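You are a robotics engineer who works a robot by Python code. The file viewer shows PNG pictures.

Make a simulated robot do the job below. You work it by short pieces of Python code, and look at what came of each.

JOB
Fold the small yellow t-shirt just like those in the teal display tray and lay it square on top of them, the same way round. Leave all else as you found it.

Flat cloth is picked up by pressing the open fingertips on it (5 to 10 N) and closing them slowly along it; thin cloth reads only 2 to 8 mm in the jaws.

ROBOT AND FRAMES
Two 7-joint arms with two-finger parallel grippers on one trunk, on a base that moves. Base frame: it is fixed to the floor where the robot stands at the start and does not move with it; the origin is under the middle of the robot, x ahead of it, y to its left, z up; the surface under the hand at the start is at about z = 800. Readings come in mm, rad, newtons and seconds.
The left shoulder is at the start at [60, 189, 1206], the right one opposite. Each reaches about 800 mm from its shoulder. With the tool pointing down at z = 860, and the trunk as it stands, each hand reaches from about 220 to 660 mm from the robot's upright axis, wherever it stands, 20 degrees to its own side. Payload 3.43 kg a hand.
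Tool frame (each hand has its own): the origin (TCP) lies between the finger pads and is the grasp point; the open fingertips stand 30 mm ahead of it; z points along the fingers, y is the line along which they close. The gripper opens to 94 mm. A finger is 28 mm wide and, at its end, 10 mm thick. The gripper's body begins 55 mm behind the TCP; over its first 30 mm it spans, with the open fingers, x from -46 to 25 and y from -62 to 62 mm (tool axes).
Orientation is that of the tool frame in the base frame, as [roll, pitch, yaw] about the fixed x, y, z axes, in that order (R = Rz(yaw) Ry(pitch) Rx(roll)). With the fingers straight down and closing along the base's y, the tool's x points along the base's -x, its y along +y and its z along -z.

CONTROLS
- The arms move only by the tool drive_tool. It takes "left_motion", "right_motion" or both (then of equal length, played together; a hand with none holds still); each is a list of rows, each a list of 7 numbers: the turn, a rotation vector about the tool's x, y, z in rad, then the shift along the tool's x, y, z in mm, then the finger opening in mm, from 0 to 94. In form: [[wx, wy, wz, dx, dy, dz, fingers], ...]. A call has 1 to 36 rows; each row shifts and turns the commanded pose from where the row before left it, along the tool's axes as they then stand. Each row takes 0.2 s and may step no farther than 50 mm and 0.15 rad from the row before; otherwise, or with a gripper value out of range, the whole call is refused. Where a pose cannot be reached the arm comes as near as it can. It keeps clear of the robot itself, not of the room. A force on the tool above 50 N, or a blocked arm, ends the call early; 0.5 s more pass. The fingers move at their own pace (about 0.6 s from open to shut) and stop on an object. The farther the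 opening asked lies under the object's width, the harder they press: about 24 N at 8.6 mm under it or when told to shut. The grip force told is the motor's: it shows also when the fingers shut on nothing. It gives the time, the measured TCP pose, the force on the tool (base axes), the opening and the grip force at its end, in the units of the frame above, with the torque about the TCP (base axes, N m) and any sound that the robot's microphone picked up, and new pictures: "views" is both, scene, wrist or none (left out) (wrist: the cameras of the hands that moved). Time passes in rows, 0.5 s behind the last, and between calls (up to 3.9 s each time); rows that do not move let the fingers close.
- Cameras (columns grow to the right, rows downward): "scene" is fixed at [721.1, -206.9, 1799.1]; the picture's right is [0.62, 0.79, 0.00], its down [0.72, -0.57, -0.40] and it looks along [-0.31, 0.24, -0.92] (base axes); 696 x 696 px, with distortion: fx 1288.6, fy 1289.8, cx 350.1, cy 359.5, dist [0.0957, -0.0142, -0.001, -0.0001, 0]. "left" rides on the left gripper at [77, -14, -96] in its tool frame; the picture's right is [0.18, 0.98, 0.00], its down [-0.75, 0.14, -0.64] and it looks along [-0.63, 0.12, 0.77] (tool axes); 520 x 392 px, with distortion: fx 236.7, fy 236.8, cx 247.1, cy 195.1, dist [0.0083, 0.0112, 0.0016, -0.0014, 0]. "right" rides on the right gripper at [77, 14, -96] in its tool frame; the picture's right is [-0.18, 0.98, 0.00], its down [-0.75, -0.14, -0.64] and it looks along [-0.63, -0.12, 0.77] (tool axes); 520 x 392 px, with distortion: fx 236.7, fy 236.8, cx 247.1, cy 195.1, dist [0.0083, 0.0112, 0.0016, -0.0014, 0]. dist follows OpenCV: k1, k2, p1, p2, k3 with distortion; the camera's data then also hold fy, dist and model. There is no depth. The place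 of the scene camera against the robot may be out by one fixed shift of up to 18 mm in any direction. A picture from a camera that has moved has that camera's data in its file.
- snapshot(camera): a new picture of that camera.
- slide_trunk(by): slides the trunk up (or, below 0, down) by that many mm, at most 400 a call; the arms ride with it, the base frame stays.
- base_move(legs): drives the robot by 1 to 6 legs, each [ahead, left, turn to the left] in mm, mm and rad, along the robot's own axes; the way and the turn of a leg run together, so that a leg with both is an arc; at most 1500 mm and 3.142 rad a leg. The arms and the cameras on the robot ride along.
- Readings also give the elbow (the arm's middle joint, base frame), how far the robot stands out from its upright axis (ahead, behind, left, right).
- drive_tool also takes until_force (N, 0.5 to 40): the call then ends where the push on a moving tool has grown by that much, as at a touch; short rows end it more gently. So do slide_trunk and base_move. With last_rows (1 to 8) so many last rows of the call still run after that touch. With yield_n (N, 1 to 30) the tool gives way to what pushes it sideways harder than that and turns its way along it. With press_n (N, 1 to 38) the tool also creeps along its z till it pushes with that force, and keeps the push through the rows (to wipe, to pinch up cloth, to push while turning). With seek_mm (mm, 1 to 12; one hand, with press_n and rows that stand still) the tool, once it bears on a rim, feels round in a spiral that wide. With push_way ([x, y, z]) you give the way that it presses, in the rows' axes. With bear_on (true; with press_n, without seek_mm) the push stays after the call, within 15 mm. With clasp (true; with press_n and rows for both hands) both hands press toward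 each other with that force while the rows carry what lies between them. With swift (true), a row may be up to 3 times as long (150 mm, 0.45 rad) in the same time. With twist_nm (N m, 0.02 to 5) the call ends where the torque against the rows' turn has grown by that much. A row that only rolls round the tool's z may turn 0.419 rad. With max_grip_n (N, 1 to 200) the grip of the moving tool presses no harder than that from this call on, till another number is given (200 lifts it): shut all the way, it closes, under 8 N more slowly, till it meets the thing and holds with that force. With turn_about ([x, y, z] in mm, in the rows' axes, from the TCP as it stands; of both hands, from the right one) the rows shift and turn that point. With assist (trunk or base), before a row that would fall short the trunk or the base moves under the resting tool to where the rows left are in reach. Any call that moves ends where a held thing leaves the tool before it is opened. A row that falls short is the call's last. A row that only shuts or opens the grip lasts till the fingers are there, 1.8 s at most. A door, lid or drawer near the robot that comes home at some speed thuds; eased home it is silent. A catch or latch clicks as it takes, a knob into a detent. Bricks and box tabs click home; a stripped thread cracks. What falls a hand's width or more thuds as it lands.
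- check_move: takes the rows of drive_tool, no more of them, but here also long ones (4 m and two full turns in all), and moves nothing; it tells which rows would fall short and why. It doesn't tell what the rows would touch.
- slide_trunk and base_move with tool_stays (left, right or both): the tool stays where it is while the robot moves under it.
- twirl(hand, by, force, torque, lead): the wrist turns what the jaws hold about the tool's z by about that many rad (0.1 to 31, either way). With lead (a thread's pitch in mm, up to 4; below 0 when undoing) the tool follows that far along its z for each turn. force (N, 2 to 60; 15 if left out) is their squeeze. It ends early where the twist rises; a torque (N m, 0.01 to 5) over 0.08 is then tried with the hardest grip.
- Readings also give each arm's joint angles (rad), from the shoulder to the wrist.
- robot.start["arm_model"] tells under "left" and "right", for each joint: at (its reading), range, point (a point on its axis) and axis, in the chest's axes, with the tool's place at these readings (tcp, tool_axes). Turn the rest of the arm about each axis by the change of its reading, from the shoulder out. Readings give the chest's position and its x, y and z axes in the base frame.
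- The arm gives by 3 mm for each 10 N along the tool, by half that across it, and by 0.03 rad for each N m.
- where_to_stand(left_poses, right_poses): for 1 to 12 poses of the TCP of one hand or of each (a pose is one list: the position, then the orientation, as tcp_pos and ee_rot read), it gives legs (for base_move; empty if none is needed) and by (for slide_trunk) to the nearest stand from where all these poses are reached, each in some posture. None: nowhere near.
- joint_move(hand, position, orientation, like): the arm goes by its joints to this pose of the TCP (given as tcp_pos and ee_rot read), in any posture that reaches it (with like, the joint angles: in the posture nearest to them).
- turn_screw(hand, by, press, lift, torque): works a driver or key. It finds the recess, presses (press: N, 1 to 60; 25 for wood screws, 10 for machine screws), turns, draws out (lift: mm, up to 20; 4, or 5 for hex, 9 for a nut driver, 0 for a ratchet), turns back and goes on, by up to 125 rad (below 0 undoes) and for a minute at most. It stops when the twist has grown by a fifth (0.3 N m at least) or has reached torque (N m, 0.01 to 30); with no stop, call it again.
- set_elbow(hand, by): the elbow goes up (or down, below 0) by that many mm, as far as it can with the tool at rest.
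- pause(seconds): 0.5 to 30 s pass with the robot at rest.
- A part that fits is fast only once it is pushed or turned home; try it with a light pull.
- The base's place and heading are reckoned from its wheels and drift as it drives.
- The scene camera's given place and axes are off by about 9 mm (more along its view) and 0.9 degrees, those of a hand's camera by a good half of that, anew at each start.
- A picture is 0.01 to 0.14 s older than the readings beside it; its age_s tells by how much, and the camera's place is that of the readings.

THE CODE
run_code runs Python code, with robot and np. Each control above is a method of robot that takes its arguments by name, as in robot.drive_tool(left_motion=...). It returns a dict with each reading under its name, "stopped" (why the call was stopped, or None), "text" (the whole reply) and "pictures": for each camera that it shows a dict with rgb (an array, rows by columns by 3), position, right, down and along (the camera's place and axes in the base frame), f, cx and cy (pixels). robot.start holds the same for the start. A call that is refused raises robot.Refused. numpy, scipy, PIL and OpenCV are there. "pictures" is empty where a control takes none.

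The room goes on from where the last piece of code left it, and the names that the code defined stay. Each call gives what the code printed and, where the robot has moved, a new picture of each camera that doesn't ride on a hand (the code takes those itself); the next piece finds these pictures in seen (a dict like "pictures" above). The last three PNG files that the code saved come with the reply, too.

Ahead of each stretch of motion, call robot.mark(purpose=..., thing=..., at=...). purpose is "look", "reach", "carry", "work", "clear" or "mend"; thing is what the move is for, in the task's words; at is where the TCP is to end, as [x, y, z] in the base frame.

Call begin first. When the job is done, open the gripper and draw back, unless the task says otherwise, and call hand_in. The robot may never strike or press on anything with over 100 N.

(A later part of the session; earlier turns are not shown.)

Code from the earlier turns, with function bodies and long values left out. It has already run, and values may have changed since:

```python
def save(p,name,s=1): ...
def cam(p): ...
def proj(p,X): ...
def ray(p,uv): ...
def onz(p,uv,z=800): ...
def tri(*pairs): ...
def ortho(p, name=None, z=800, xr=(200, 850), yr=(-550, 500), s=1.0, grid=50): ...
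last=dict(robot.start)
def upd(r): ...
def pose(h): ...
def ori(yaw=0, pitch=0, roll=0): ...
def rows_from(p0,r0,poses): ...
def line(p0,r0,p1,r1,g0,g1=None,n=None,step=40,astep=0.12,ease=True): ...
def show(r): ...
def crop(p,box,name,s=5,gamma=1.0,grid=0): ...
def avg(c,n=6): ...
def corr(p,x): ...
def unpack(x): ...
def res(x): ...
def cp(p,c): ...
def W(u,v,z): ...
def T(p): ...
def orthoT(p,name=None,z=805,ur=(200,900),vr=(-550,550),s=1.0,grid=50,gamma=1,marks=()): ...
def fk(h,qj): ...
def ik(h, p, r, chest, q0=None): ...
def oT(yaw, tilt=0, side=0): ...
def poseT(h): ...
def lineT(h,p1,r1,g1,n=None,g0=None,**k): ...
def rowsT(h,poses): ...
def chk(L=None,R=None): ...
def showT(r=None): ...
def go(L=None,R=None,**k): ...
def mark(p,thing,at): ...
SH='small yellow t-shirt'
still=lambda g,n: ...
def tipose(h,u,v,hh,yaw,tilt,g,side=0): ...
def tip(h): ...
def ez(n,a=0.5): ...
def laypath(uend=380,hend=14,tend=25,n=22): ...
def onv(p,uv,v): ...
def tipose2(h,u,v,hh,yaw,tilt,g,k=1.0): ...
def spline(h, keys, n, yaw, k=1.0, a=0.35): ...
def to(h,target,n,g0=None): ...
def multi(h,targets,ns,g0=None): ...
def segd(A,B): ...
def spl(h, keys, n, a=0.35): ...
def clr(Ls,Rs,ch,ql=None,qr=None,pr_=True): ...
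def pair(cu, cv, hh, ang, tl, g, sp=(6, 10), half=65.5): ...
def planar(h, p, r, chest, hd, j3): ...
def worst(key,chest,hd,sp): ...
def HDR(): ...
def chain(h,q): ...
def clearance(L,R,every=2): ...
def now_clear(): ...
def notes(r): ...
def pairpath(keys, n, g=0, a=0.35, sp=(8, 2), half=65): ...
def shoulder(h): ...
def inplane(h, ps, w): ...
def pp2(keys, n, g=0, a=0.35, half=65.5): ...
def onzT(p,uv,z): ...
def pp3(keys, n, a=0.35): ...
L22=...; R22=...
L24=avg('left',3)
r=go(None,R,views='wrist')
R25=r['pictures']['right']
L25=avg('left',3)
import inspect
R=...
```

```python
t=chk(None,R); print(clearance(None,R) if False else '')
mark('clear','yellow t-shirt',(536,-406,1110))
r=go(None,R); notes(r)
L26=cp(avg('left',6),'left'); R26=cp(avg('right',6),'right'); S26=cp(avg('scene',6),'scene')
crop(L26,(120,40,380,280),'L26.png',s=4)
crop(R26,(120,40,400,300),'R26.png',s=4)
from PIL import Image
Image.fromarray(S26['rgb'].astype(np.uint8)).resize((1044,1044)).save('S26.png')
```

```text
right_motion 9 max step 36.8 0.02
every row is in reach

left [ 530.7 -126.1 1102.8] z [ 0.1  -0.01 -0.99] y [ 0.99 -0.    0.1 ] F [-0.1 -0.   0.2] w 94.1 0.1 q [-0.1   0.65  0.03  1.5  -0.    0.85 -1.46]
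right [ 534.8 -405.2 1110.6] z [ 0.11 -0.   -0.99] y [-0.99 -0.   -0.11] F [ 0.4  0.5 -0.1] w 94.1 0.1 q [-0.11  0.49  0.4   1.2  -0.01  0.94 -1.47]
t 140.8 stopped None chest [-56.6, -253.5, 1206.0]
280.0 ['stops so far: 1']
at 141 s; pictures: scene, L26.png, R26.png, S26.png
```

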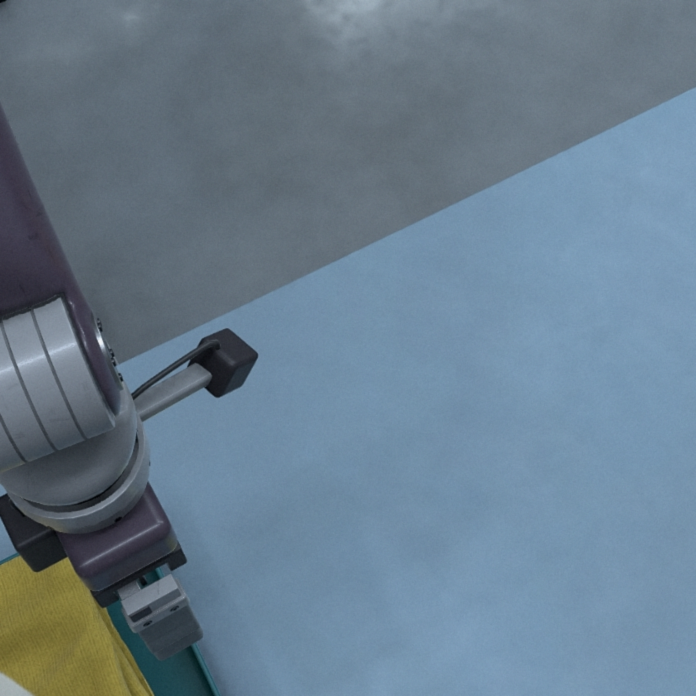

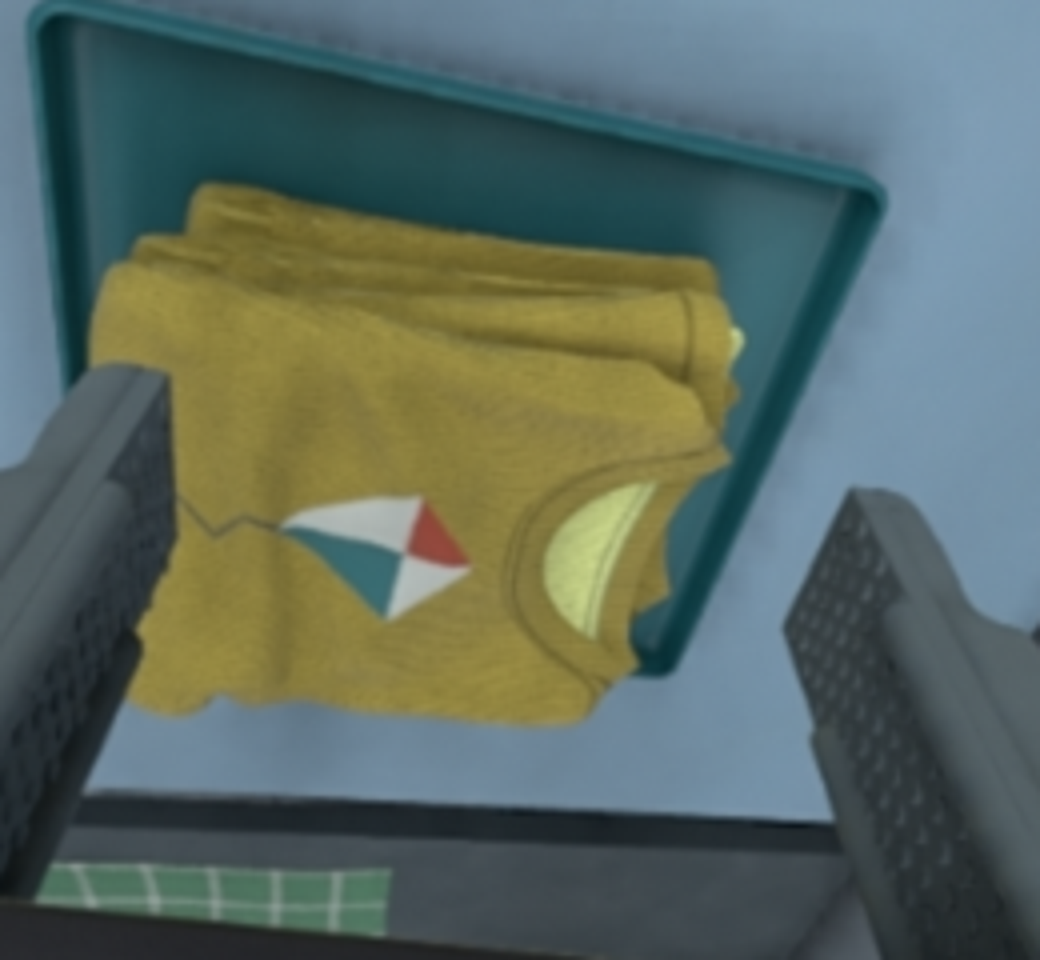

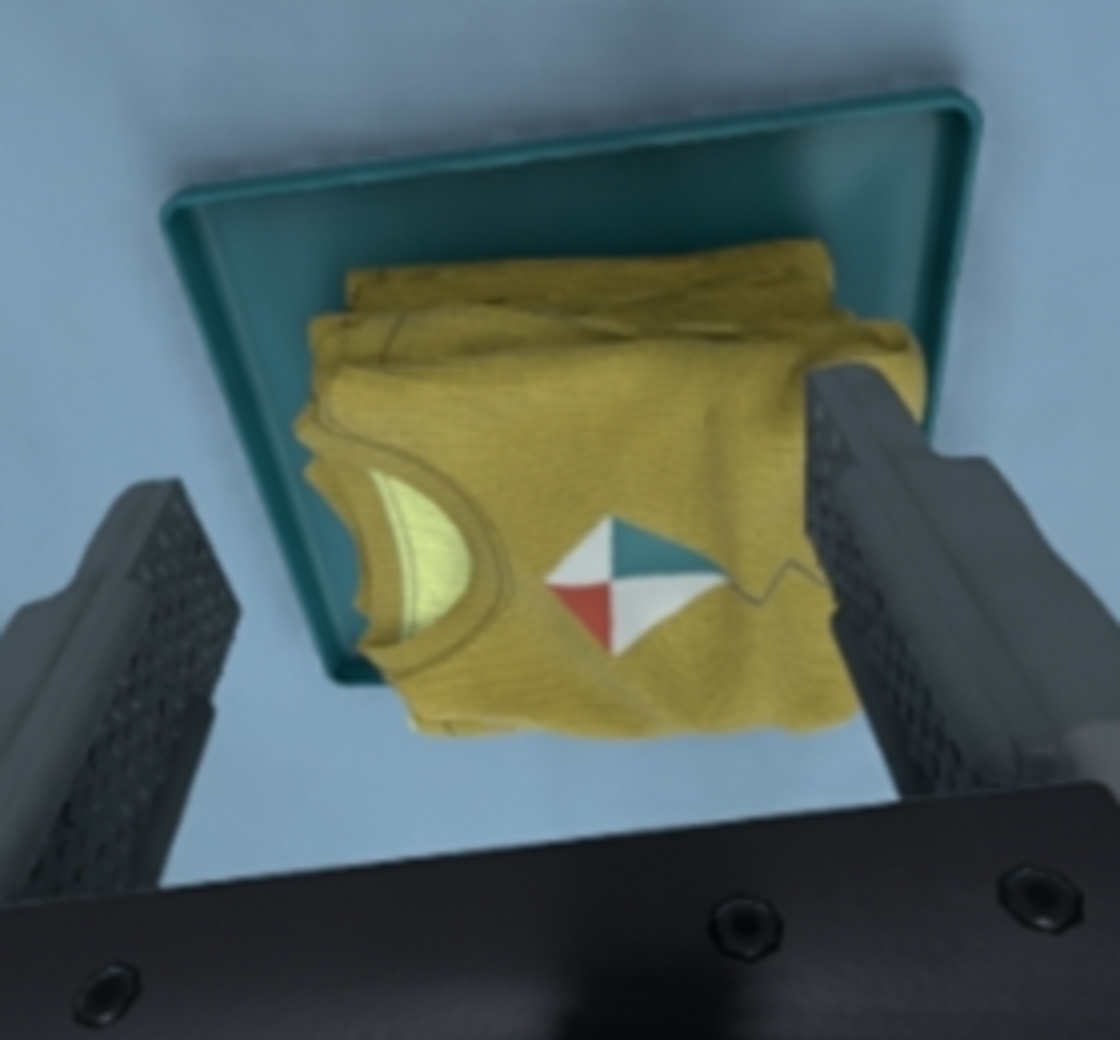

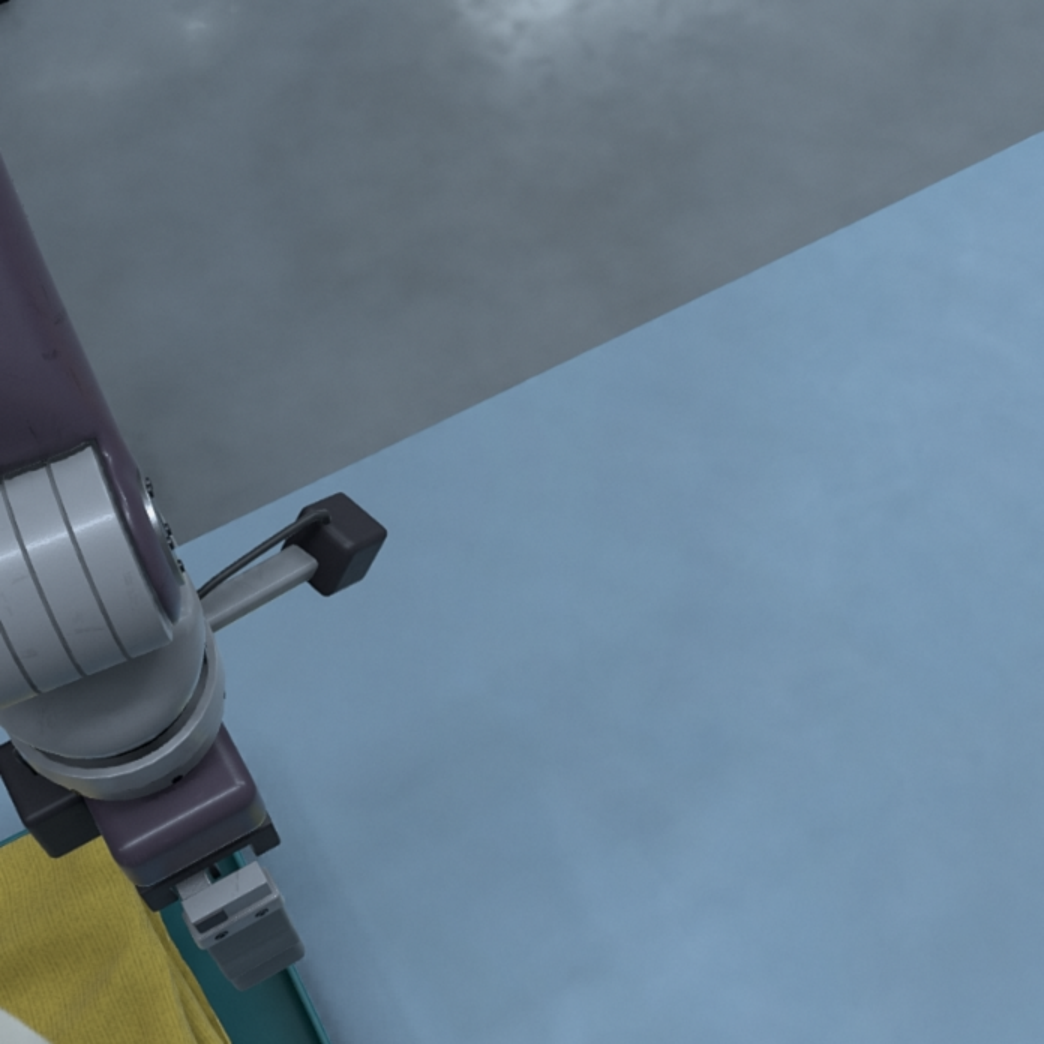

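```python
def lp(x,y): return (120+x/4-0.5+0.0,40+y/4-0.5)
def rp(x,y): return (120+x/4-0.5,40+y/4-0.5)
pts={'collarL':((731,460),(358,650)),'collarR':((638,664),(296,432)),'kite top':((472,567),(546,580)),'kite bottom':((282,525),(728,576)),
'kite left':((422,497),(612,655)),'kite right':((387,620),(612,516)),'kite c':((405,553),(611,582)),
'disp collarL':((738,398),(354,607)),'disp collarR':((668,595),(303,468)),'shoulderR':((585,718),(335,368))}
for k,(a,b) in pts.items():
    print(k,tri((L26,lp(*a)),(R26,rp(*b))))
orthoT(L26,'oL.png',z=900,ur=(390,720),vr=(-430,-100),s=3,grid=50)
orthoT(R26,'oR.png',z=900,ur=(390,720),vr=(-430,-100),s=3,grid=50)
crop(L22,(120,40,380,280),'L22c.png',s=4)
```

```text
collarL (array([ 611.06301955, -325.8224924 ,  892.86147539]), [3.665735987328301, 3.6657359873282025])
collarR (array([ 586.56943606, -433.72403693,  892.25031398]), [3.0955447786509867, 3.0955447786509533])
kite top (array([ 510.03341633, -354.83728329,  913.12033547]), [2.691397290115042, 2.691397290115228])
kite bottom (array([ 442.45329665, -334.53277636,  908.7168679 ]), [2.6893812997465356, 2.6893812997467106])
kite left (array([ 493.30444604, -316.84676619,  920.82682579]), [3.1562766877046764, 3.1562766877046275])
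kite right (array([ 476.75451629, -377.56471704,  914.93941729]), [2.677695216318111, 2.677695216318047])
kite c (array([ 485.67161263, -346.84437973,  912.85239287]), [2.8899413166351278, 2.8899413166350425])
disp collarL (array([ 624.67743916, -322.36018213,  852.87744463]), [4.038256856901247, 4.038256856901081])
disp collarR (array([ 601.82387787, -409.92115715,  872.98344968]), [3.3059529530850273, 3.3059529530852254])
shoulderR (array([ 559.31649975, -456.10076856,  901.3943234 ]), [0.07860230262977565, 0.07860230262970401])
at 141 s; pictures: oL.png, oR.png, L22c.png
```

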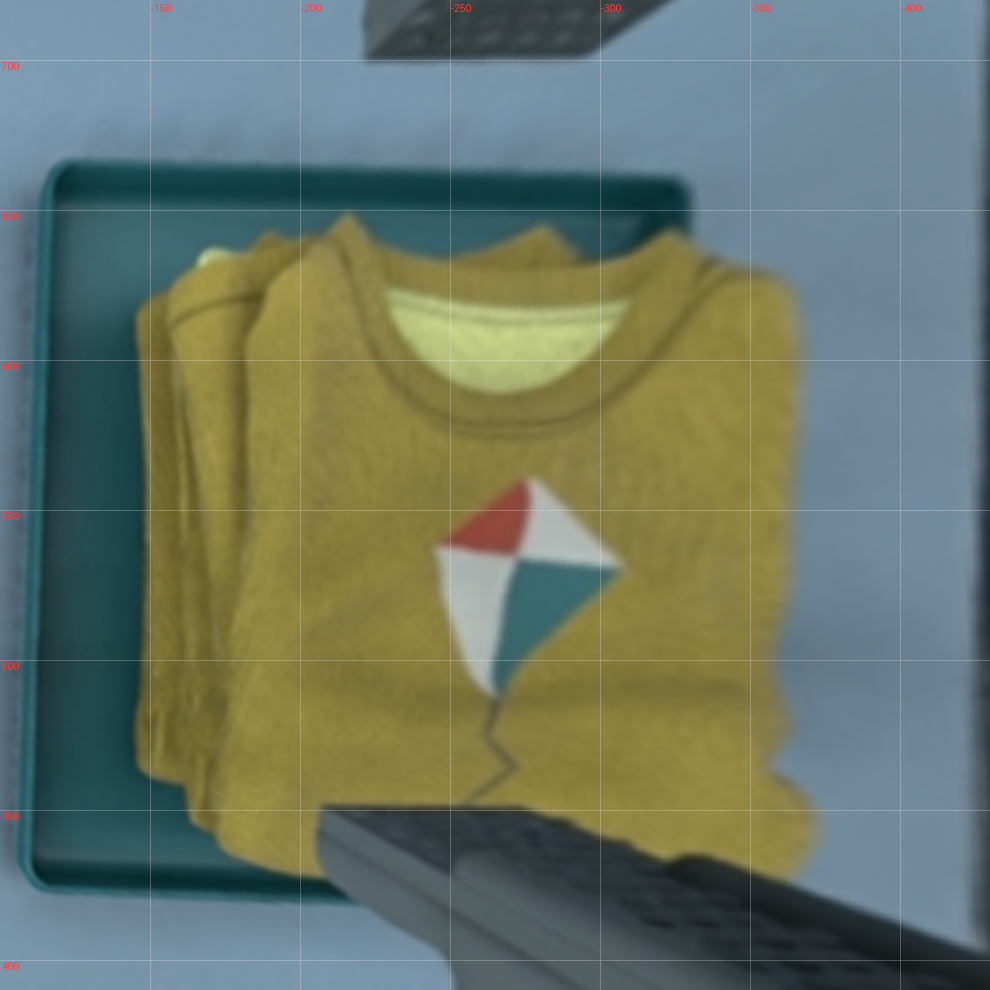

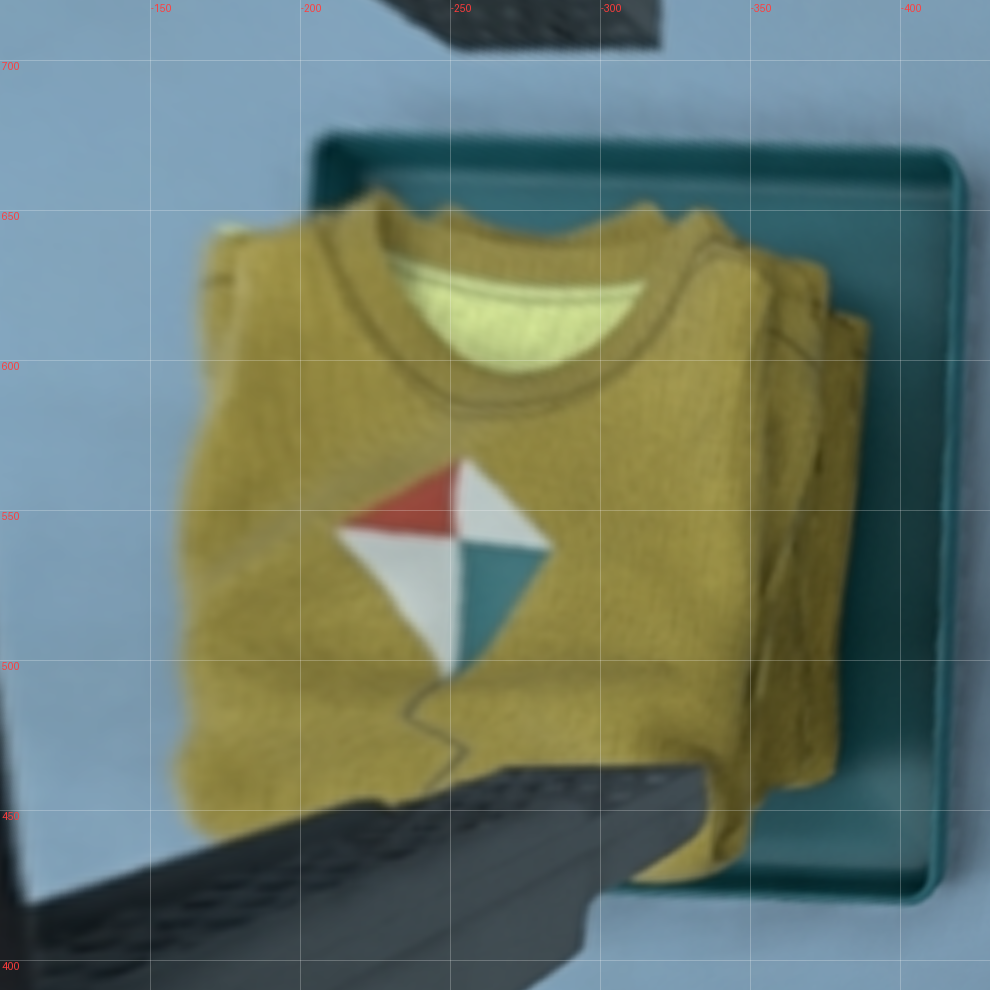

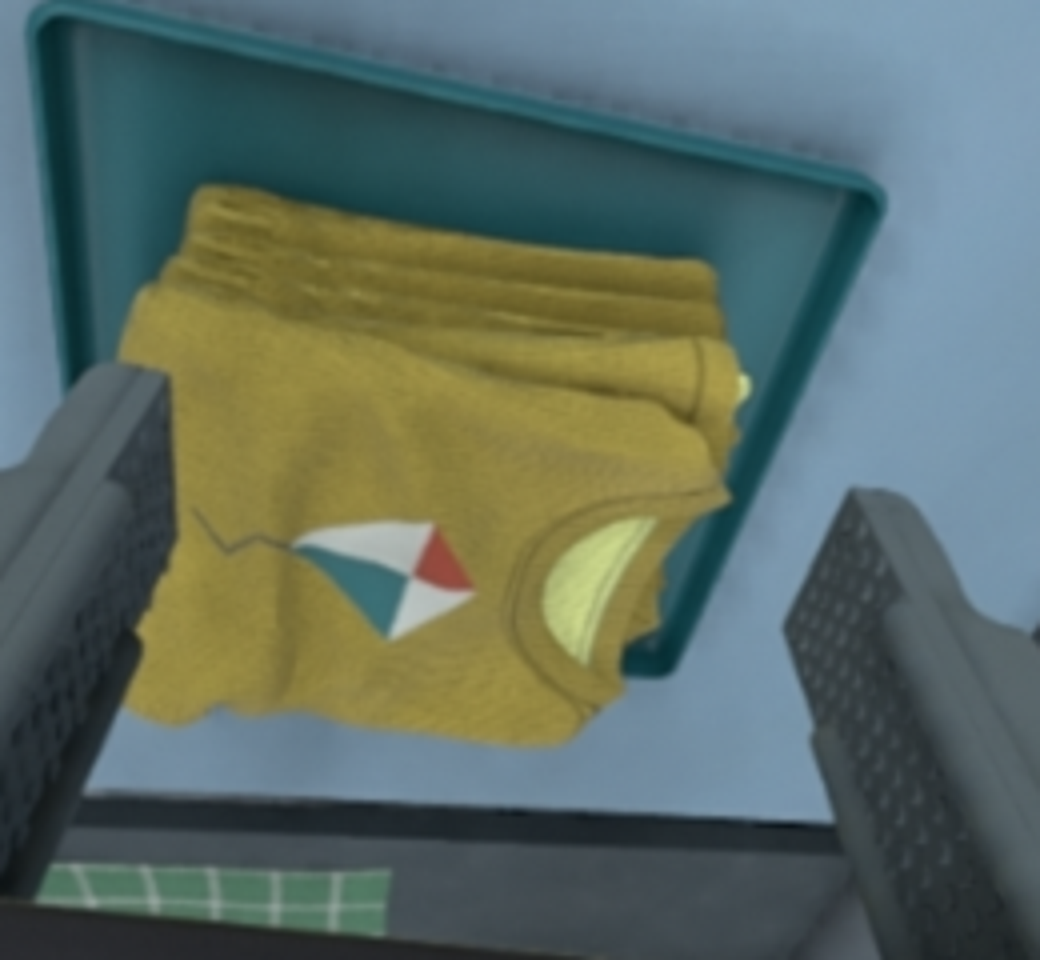

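```python
for k,(a,b) in pts.items():
    p,e=tri((L26,lp(*a)),(R26,rp(*b))); print(k,np.round(T(p),1))
crop(L26,(125,70,205,150),'a.png',s=12,gamma=0.8)
crop(R26,(290,85,370,165),'b.png',s=12,gamma=0.8)
orthoT(S26,'c.png',z=895,ur=(380,640),vr=(-330,-90),s=4,grid=20)
print(T(L26['position']),T(R26['position']),T(S26['position']))
```

```text
collarL [ 656.5 -220.5  892.9]
collarR [ 650.1 -331.   892.3]
kite top [ 561.6 -265.8  913.1]
kite bottom [ 491.6 -256.9  908.7]
kite left [ 538.8 -231.1  920.8]
kite right [ 532.5 -293.7  914.9]
kite c [ 536.3 -261.9  912.9]
disp collarL [ 669.3 -214.8  852.9]
disp collarR [ 661.2 -305.   873. ]
shoulderR [ 626.9 -357.5  901.4]
[ 506.09743629  -46.67130651 1188.97693288] [ 508.00220795 -485.35511087 1209.04029624] [ 751.4368768   -98.46313602 1812.70049282]
at 141 s; pictures: a.png, b.png, c.png
```

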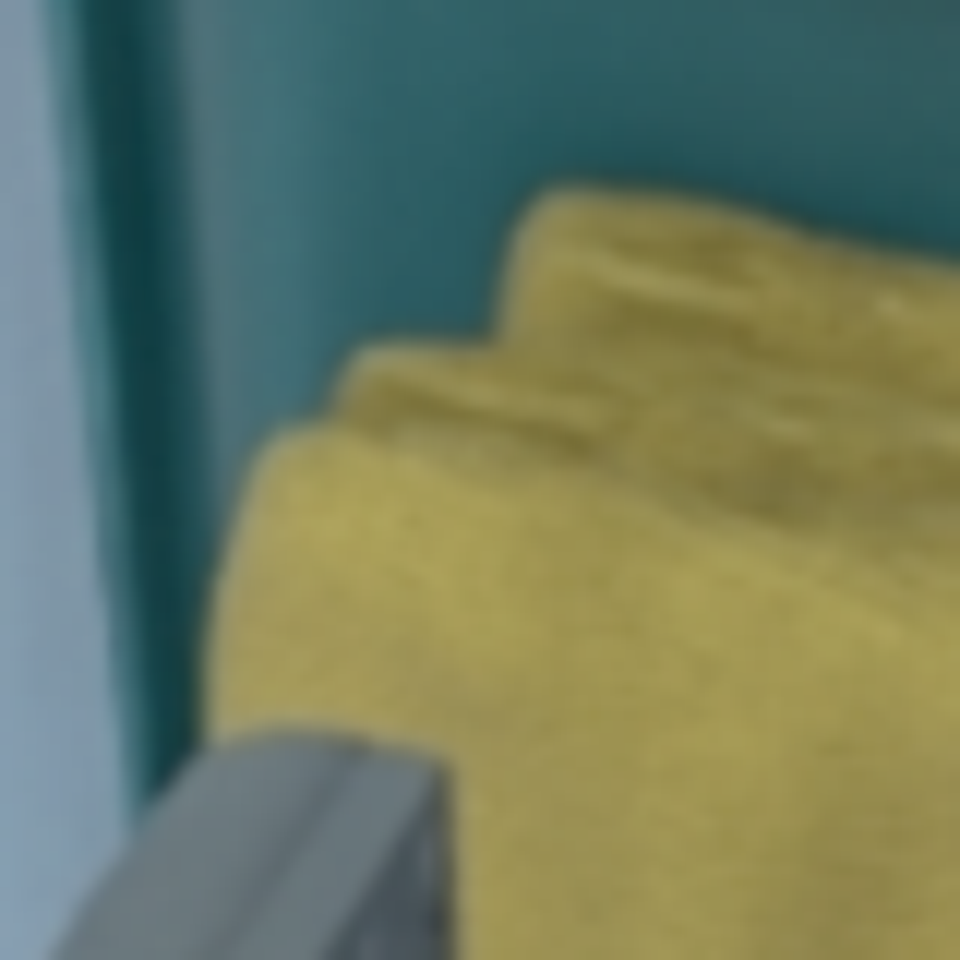

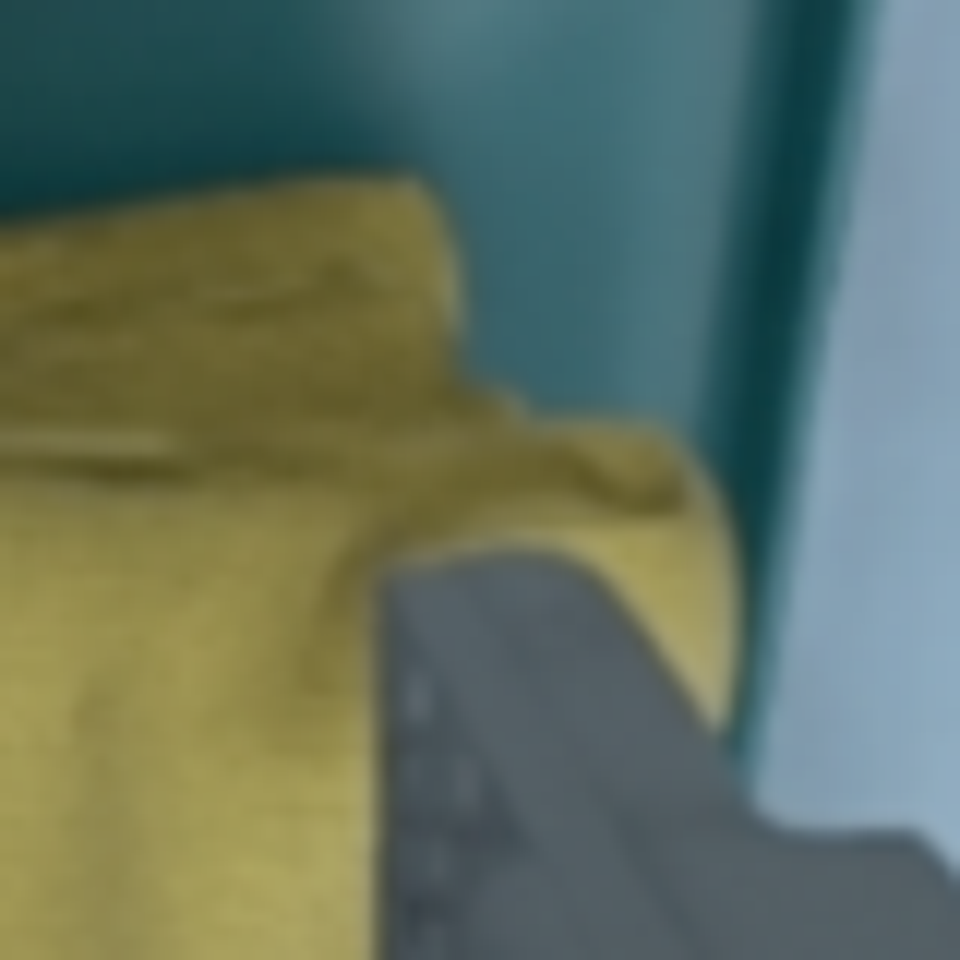

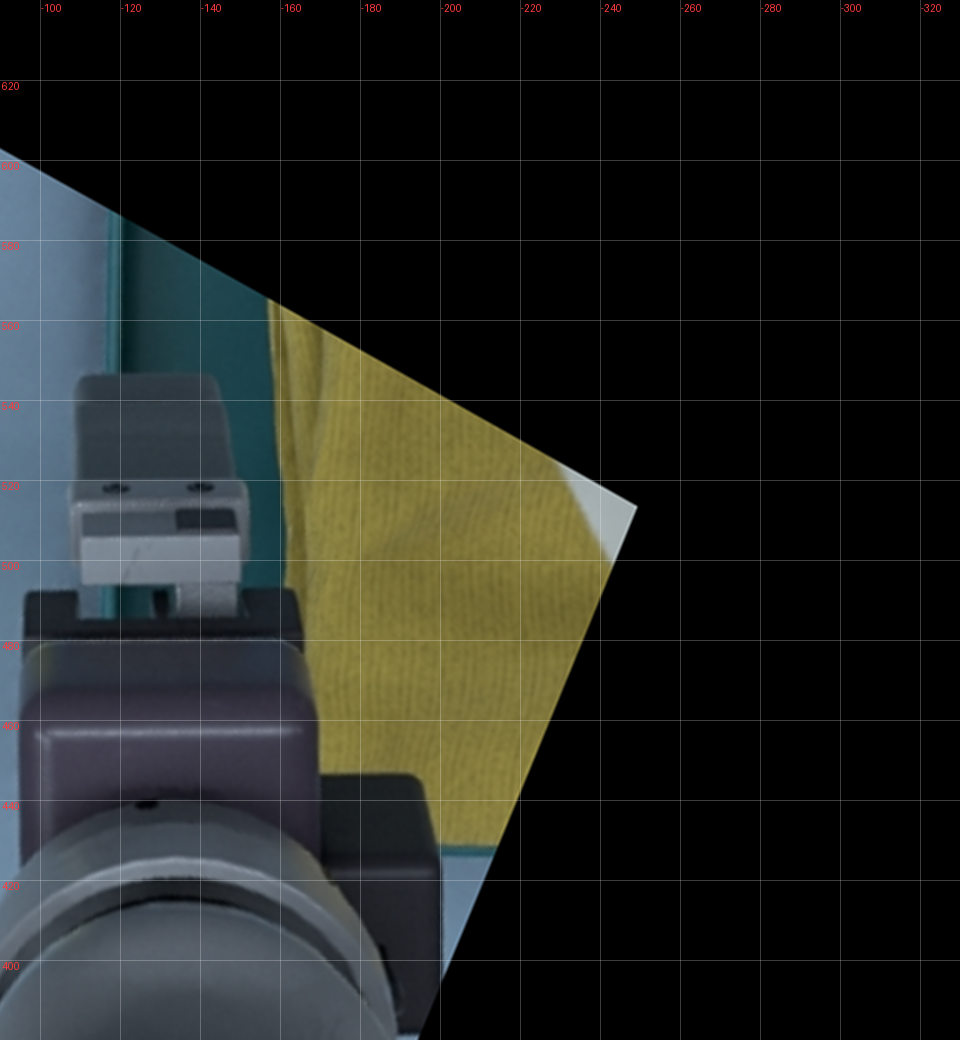

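```python
for nm,a,b in [('pale tip',(745,385),(738,343)),('shoulder corner',(722,340),(712,295)),('seam end',(697,337),(684,292)),('near-left',(178,258),(148,237))]:
    pa=onzT(L22,lp(*a),872); pb=onzT(L26,lp(*b),872); print(nm,np.round(pa,1),np.round(pb,1),np.round(np.array(pb)-pa,1))
print(np.round(T(L22['position']),1),np.round(T(L26['position']),1))
orthoT(L22,'a.png',z=872,ur=(410,690),vr=(-260,-110),s=4,grid=20)
orthoT(L26,'b.png',z=872,ur=(410,690),vr=(-260,-110),s=4,grid=20)
A=Image.open('a.png');B=Image.open('b.png');C=Image.new('RGB',(A.width*2,A.height));C.paste(A,(0,0));C.paste(B,(A.width,0));C.save('ab.png')
orthoT(R22,'a.png',z=872,ur=(410,690),vr=(-420,-270),s=4,grid=20)
orthoT(R26,'b.png',z=872,ur=(410,690),vr=(-420,-270),s=4,grid=20)
A=Image.open('a.png');B=Image.open('b.png');C=Image.new('RGB',(A.width*2,A.height));C.paste(A,(0,0));C.paste(B,(A.width,0));C.save('cd.png')
Image.open('ab.png').save('ab2.png')
```

```text
pale tip [ 660. -196.  872.] [ 648. -183.  872.] [-12.  13.   0.]
shoulder corner [ 645. -179.  872.] [ 632. -167.  872.] [-13.  12.   0.]
seam end [ 635. -179.  872.] [ 622. -167.  872.] [-13.  12.   0.]
near-left [ 451. -177.  872.] [ 442. -175.  872.] [-9.  2.  0.]
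[ 506.5  -47.  1196.9] [ 506.1  -46.7 1189. ]
at 141 s; pictures: b.png, cd.png, ab2.png
```

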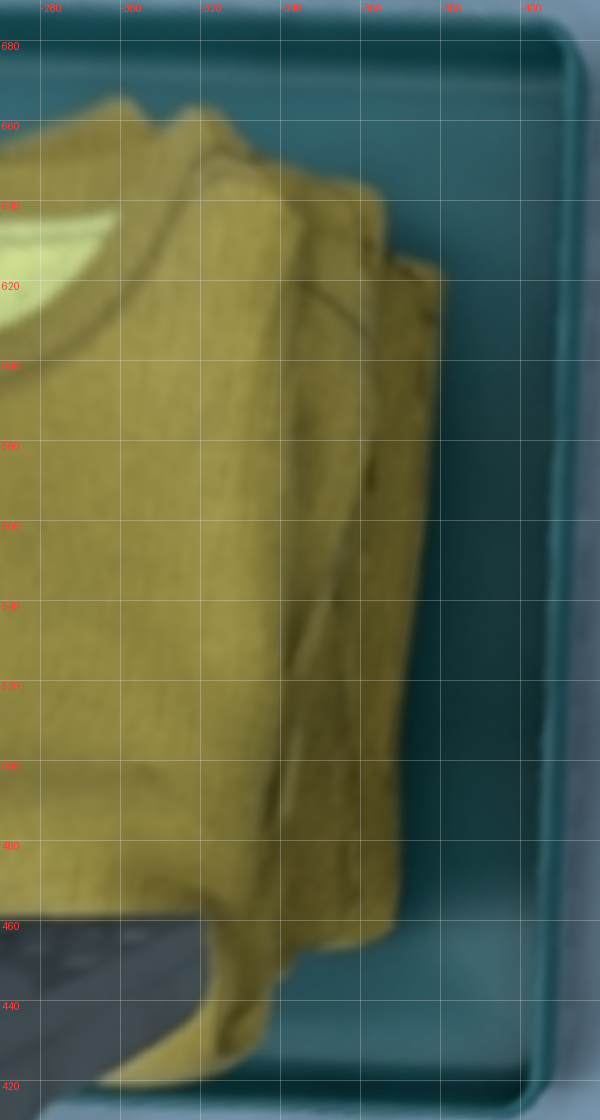

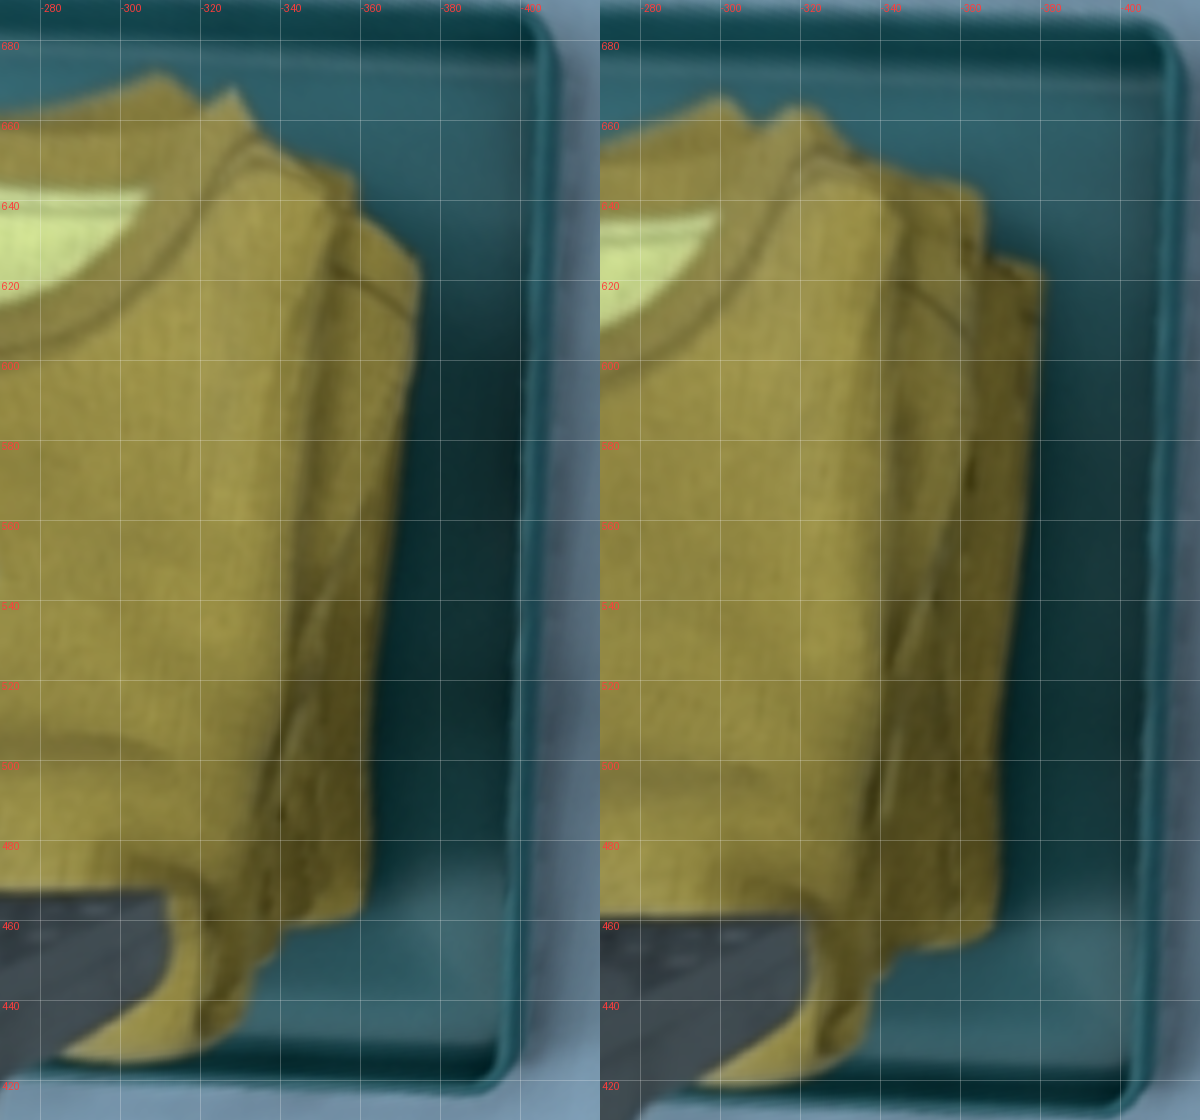

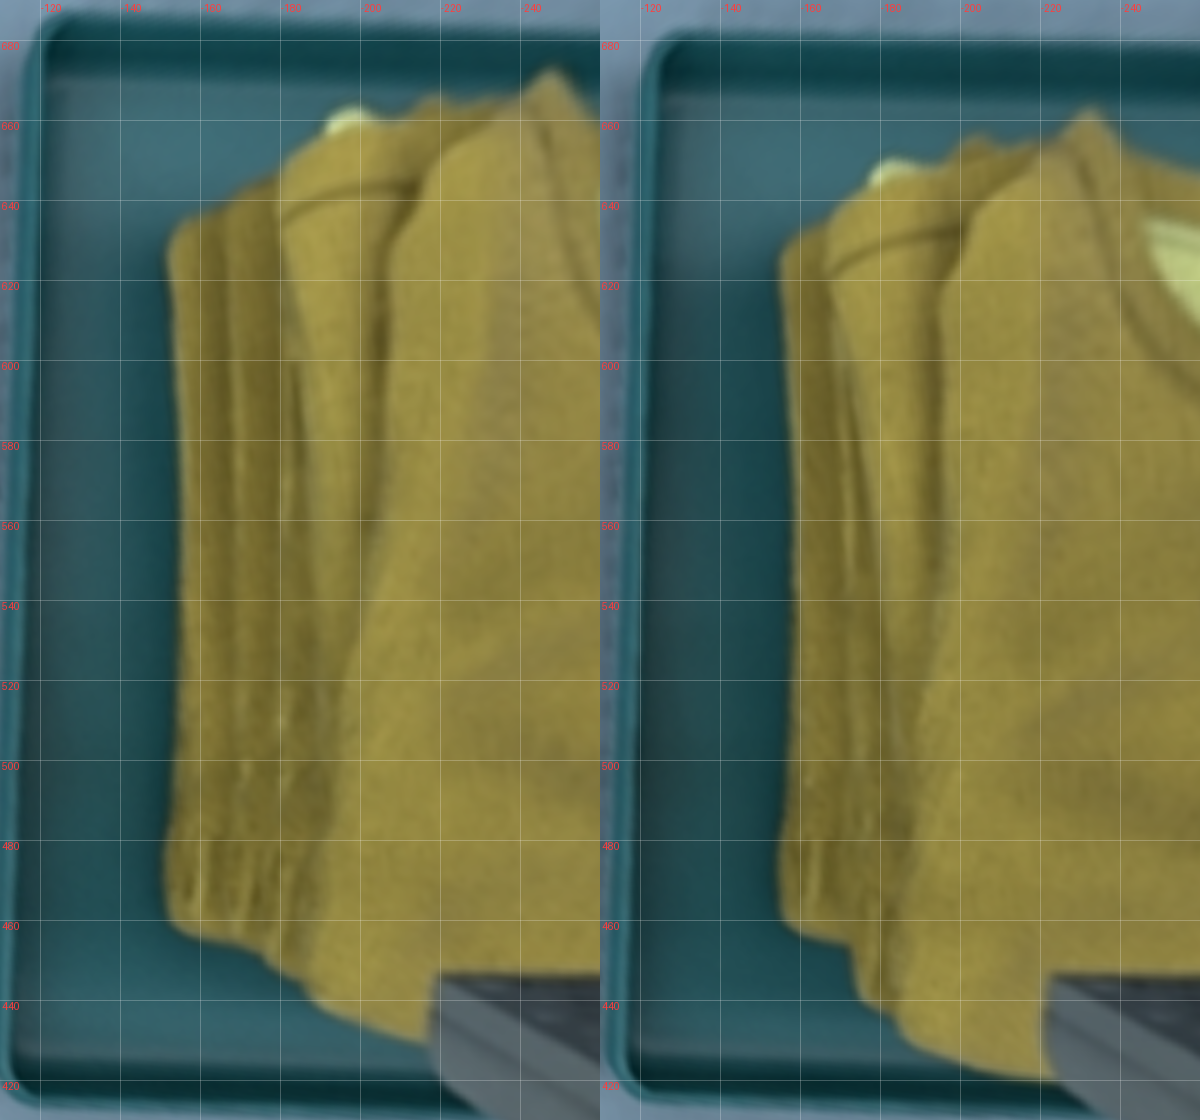

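```python
raw=robot.snapshot(camera='left')['pictures']['left']
print(np.round(T(raw['position']),1), np.round(T(avg('left',1)['position']),1), np.round(T(cp(raw,'left')['position']),1))
print(np.round(T(L24['position']),1),np.round(T(L25['position']),1),np.round(T(R22['position']),1))
```

```text
[ 506.2  -47.5 1197. ] [ 506.2  -47.5 1197. ] [ 506.1  -46.7 1189. ]
[ 506.4  -47.5 1197. ] [ 506.3  -47.4 1197. ] [ 511.2 -484.9 1201.8]
at 141 s; pictures: none, as the robot has not moved
```

```python
L22c=cp(L22,'left');R22c=cp(R22,'right')
for nm,a,b in [('pale tip',(745,385),(738,343)),('shoulder corner',(722,340),(712,295)),('seam end',(697,337),(684,292)),('near-left',(178,258),(148,237))]:
    pa=onzT(L22c,lp(*a),872); pb=onzT(L26,lp(*b),872); print(nm,np.round(pa,1),np.round(pb,1),np.round(np.array(pb)-pa,1))
def pair(p,q,name,**k):
    orthoT(p,'a.png',**k);A=Image.open('a.png').copy();orthoT(q,'a.png',**k);B=Image.open('a.png').copy()
    C=Image.new('RGB',(A.width*2,A.height));C.paste(A,(0,0));C.paste(B,(A.width,0));C.save(name)
pair(L22c,L26,'ab.png',z=872,ur=(410,690),vr=(-260,-110),s=4,grid=20)
pair(R22c,R26,'cd.png',z=872,ur=(410,690),vr=(-420,-270),s=4,grid=20)
Image.open('ab.png').copy().save('ab2.png')
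```

```text
pale tip [ 657. -198.  872.] [ 648. -183.  872.] [-9. 15.  0.]
shoulder corner [ 642. -182.  872.] [ 632. -167.  872.] [-10.  15.   0.]
seam end [ 632. -182.  872.] [ 622. -167.  872.] [-10.  15.   0.]
near-left [ 452. -180.  872.] [ 442. -175.  872.] [-10.   5.   0.]
at 141 s; pictures: a.png, cd.png, ab2.png
```

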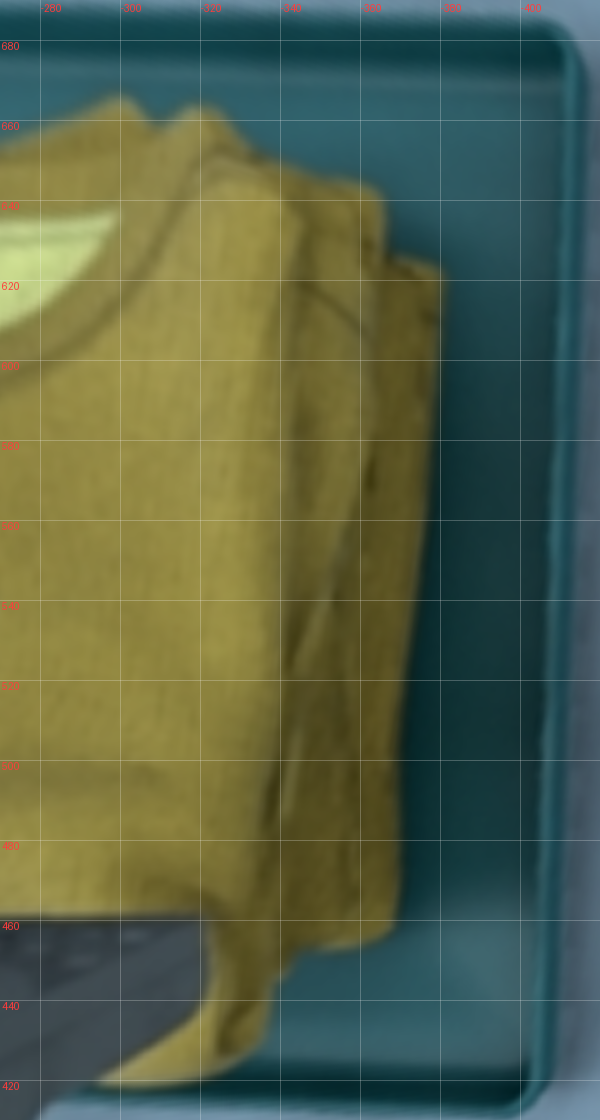

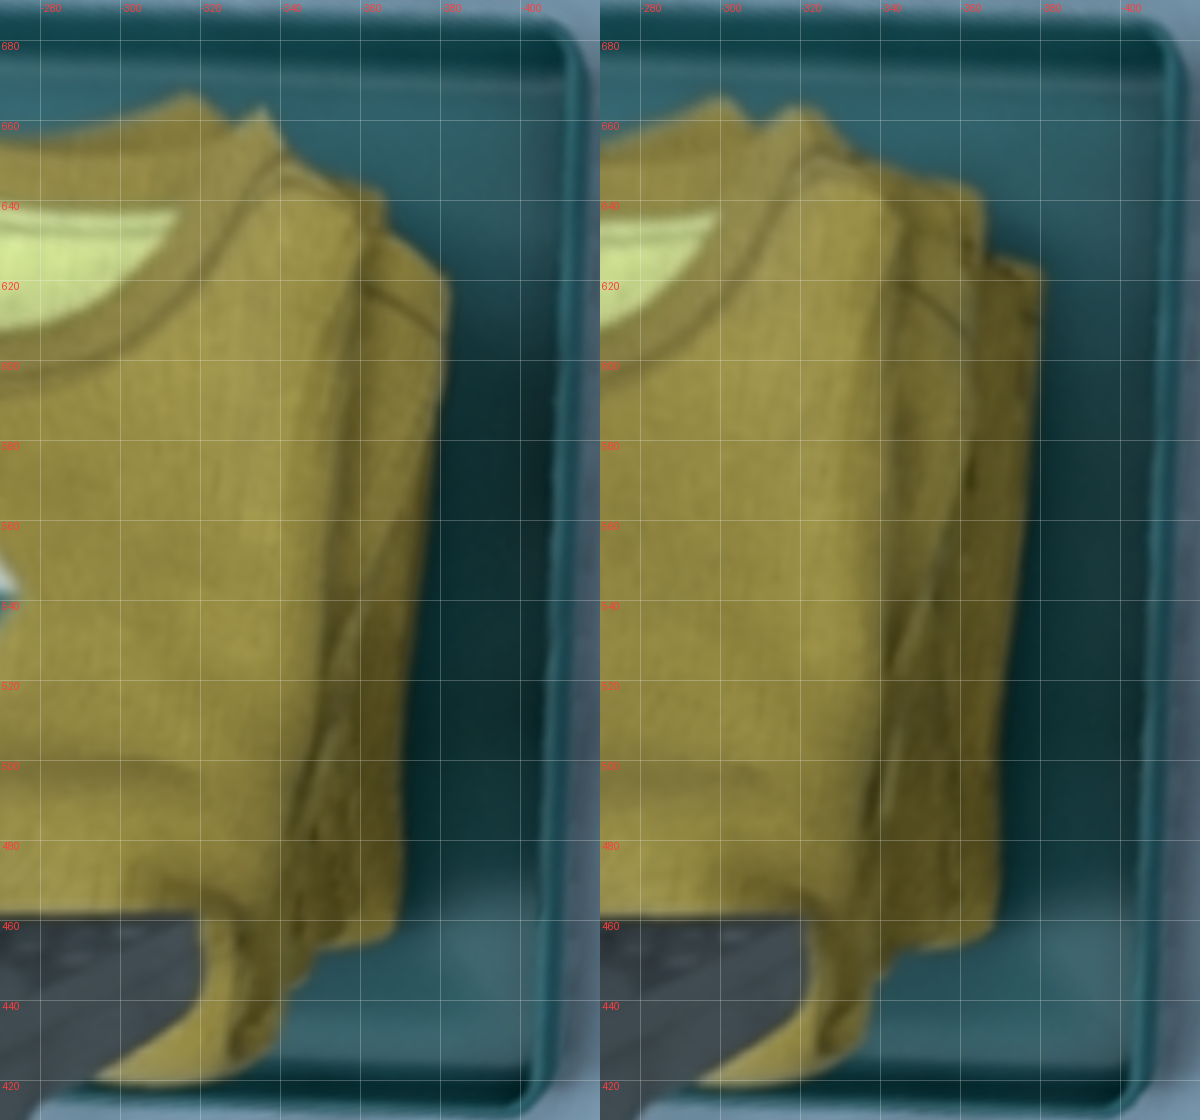

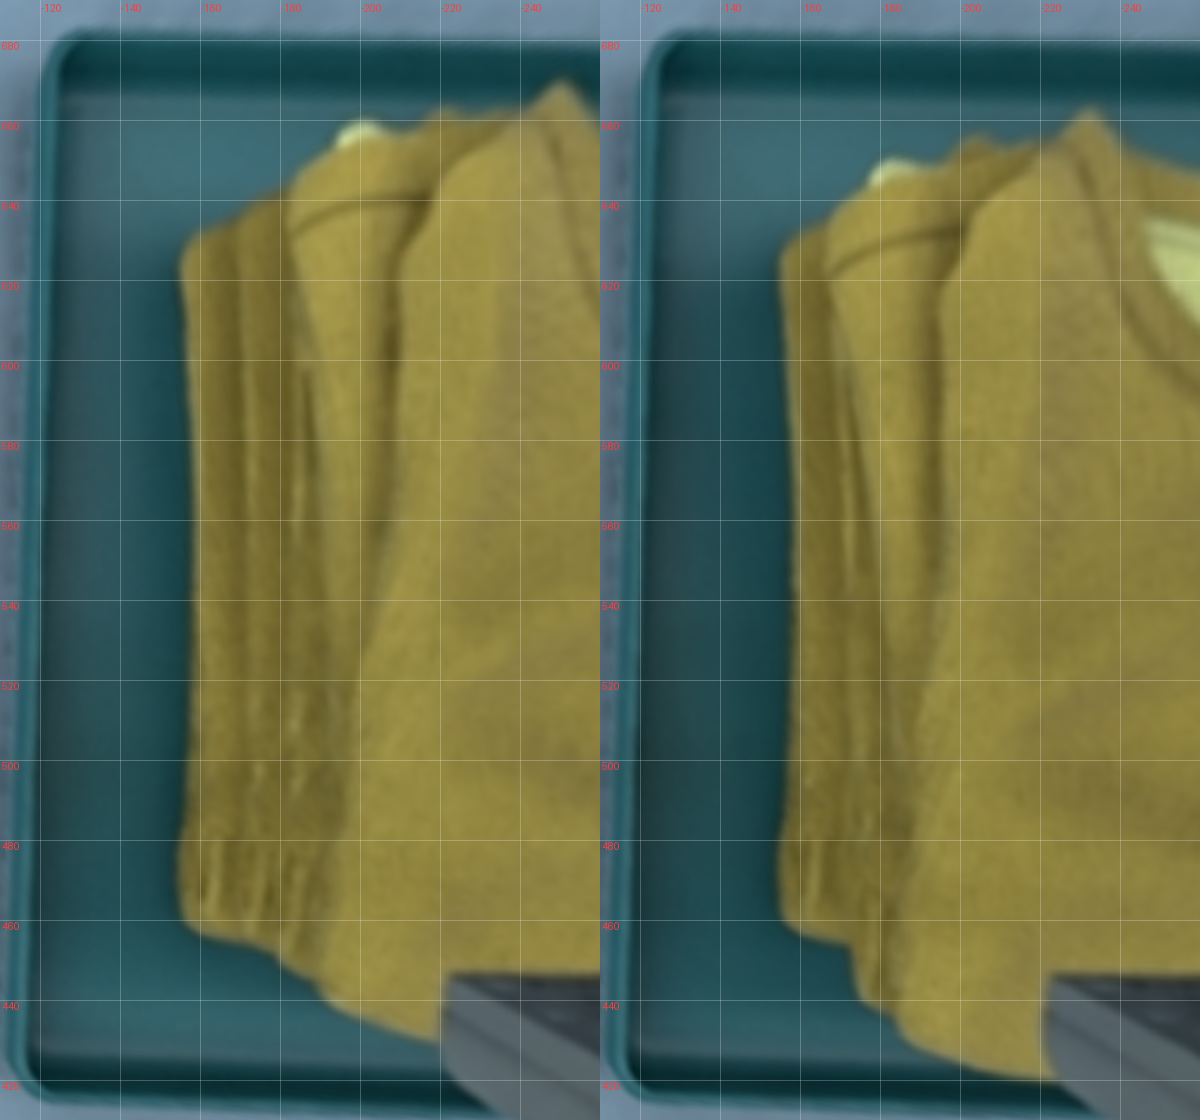

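```python
R=spl('right',[(0,536,-406,275,90,6,0,94),(0.4,452,-338,238,48,4,0,94),(0.75,401,-274,155,10,1,0,94),(1,397,-262,80,-1.5,0,0,94)],14,a=0.3)
t=chk(None,R)
pl,rl=poseT('left')
clearance([(pl,rl,94)]*len(R),R)
```

```text
right_motion 14 max step 30.0 0.176
every row is in reach
[ 531. -126. 1103.] 0 0 [-0.1   0.66  0.03  1.49 -0.01  0.86 -1.46] [-0.15  0.41  0.45  1.3  -0.02  0.89 -1.21] 262.0
[ 531. -126. 1103.] 0 0 [-0.1   0.66  0.03  1.49 -0.01  0.86 -1.46] [-0.21  0.34  0.51  1.4  -0.02  0.82 -0.88] 243.0
[ 531. -126. 1103.] 0 0 [-0.1   0.66  0.03  1.49 -0.01  0.86 -1.46] [-0.29  0.3   0.56  1.47 -0.03  0.75 -0.5 ] 223.0
[ 531. -126. 1103.] 0 0 [-0.1   0.66  0.03  1.49 -0.01  0.86 -1.46] [-0.39  0.32  0.62  1.51 -0.02  0.66 -0.06] 203.0
[ 531. -126. 1103.] 0 0 [-0.1   0.66  0.03  1.49 -0.01  0.86 -1.46] [-0.46  0.4   0.66  1.48 -0.01  0.58  0.28] 194.0
[ 531. -126. 1103.] 0 0 [-0.1   0.66  0.03  1.49 -0.01  0.86 -1.46] [-0.49  0.5   0.69  1.43 -0.    0.52  0.44] 200.0
[ 531. -126. 1103.] 0 0 [-0.1   0.66  0.03  1.49 -0.01  0.86 -1.46] [-0.49  0.6   0.71  1.37  0.    0.46  0.51] 213.0
at 141 s; pictures: scene
```

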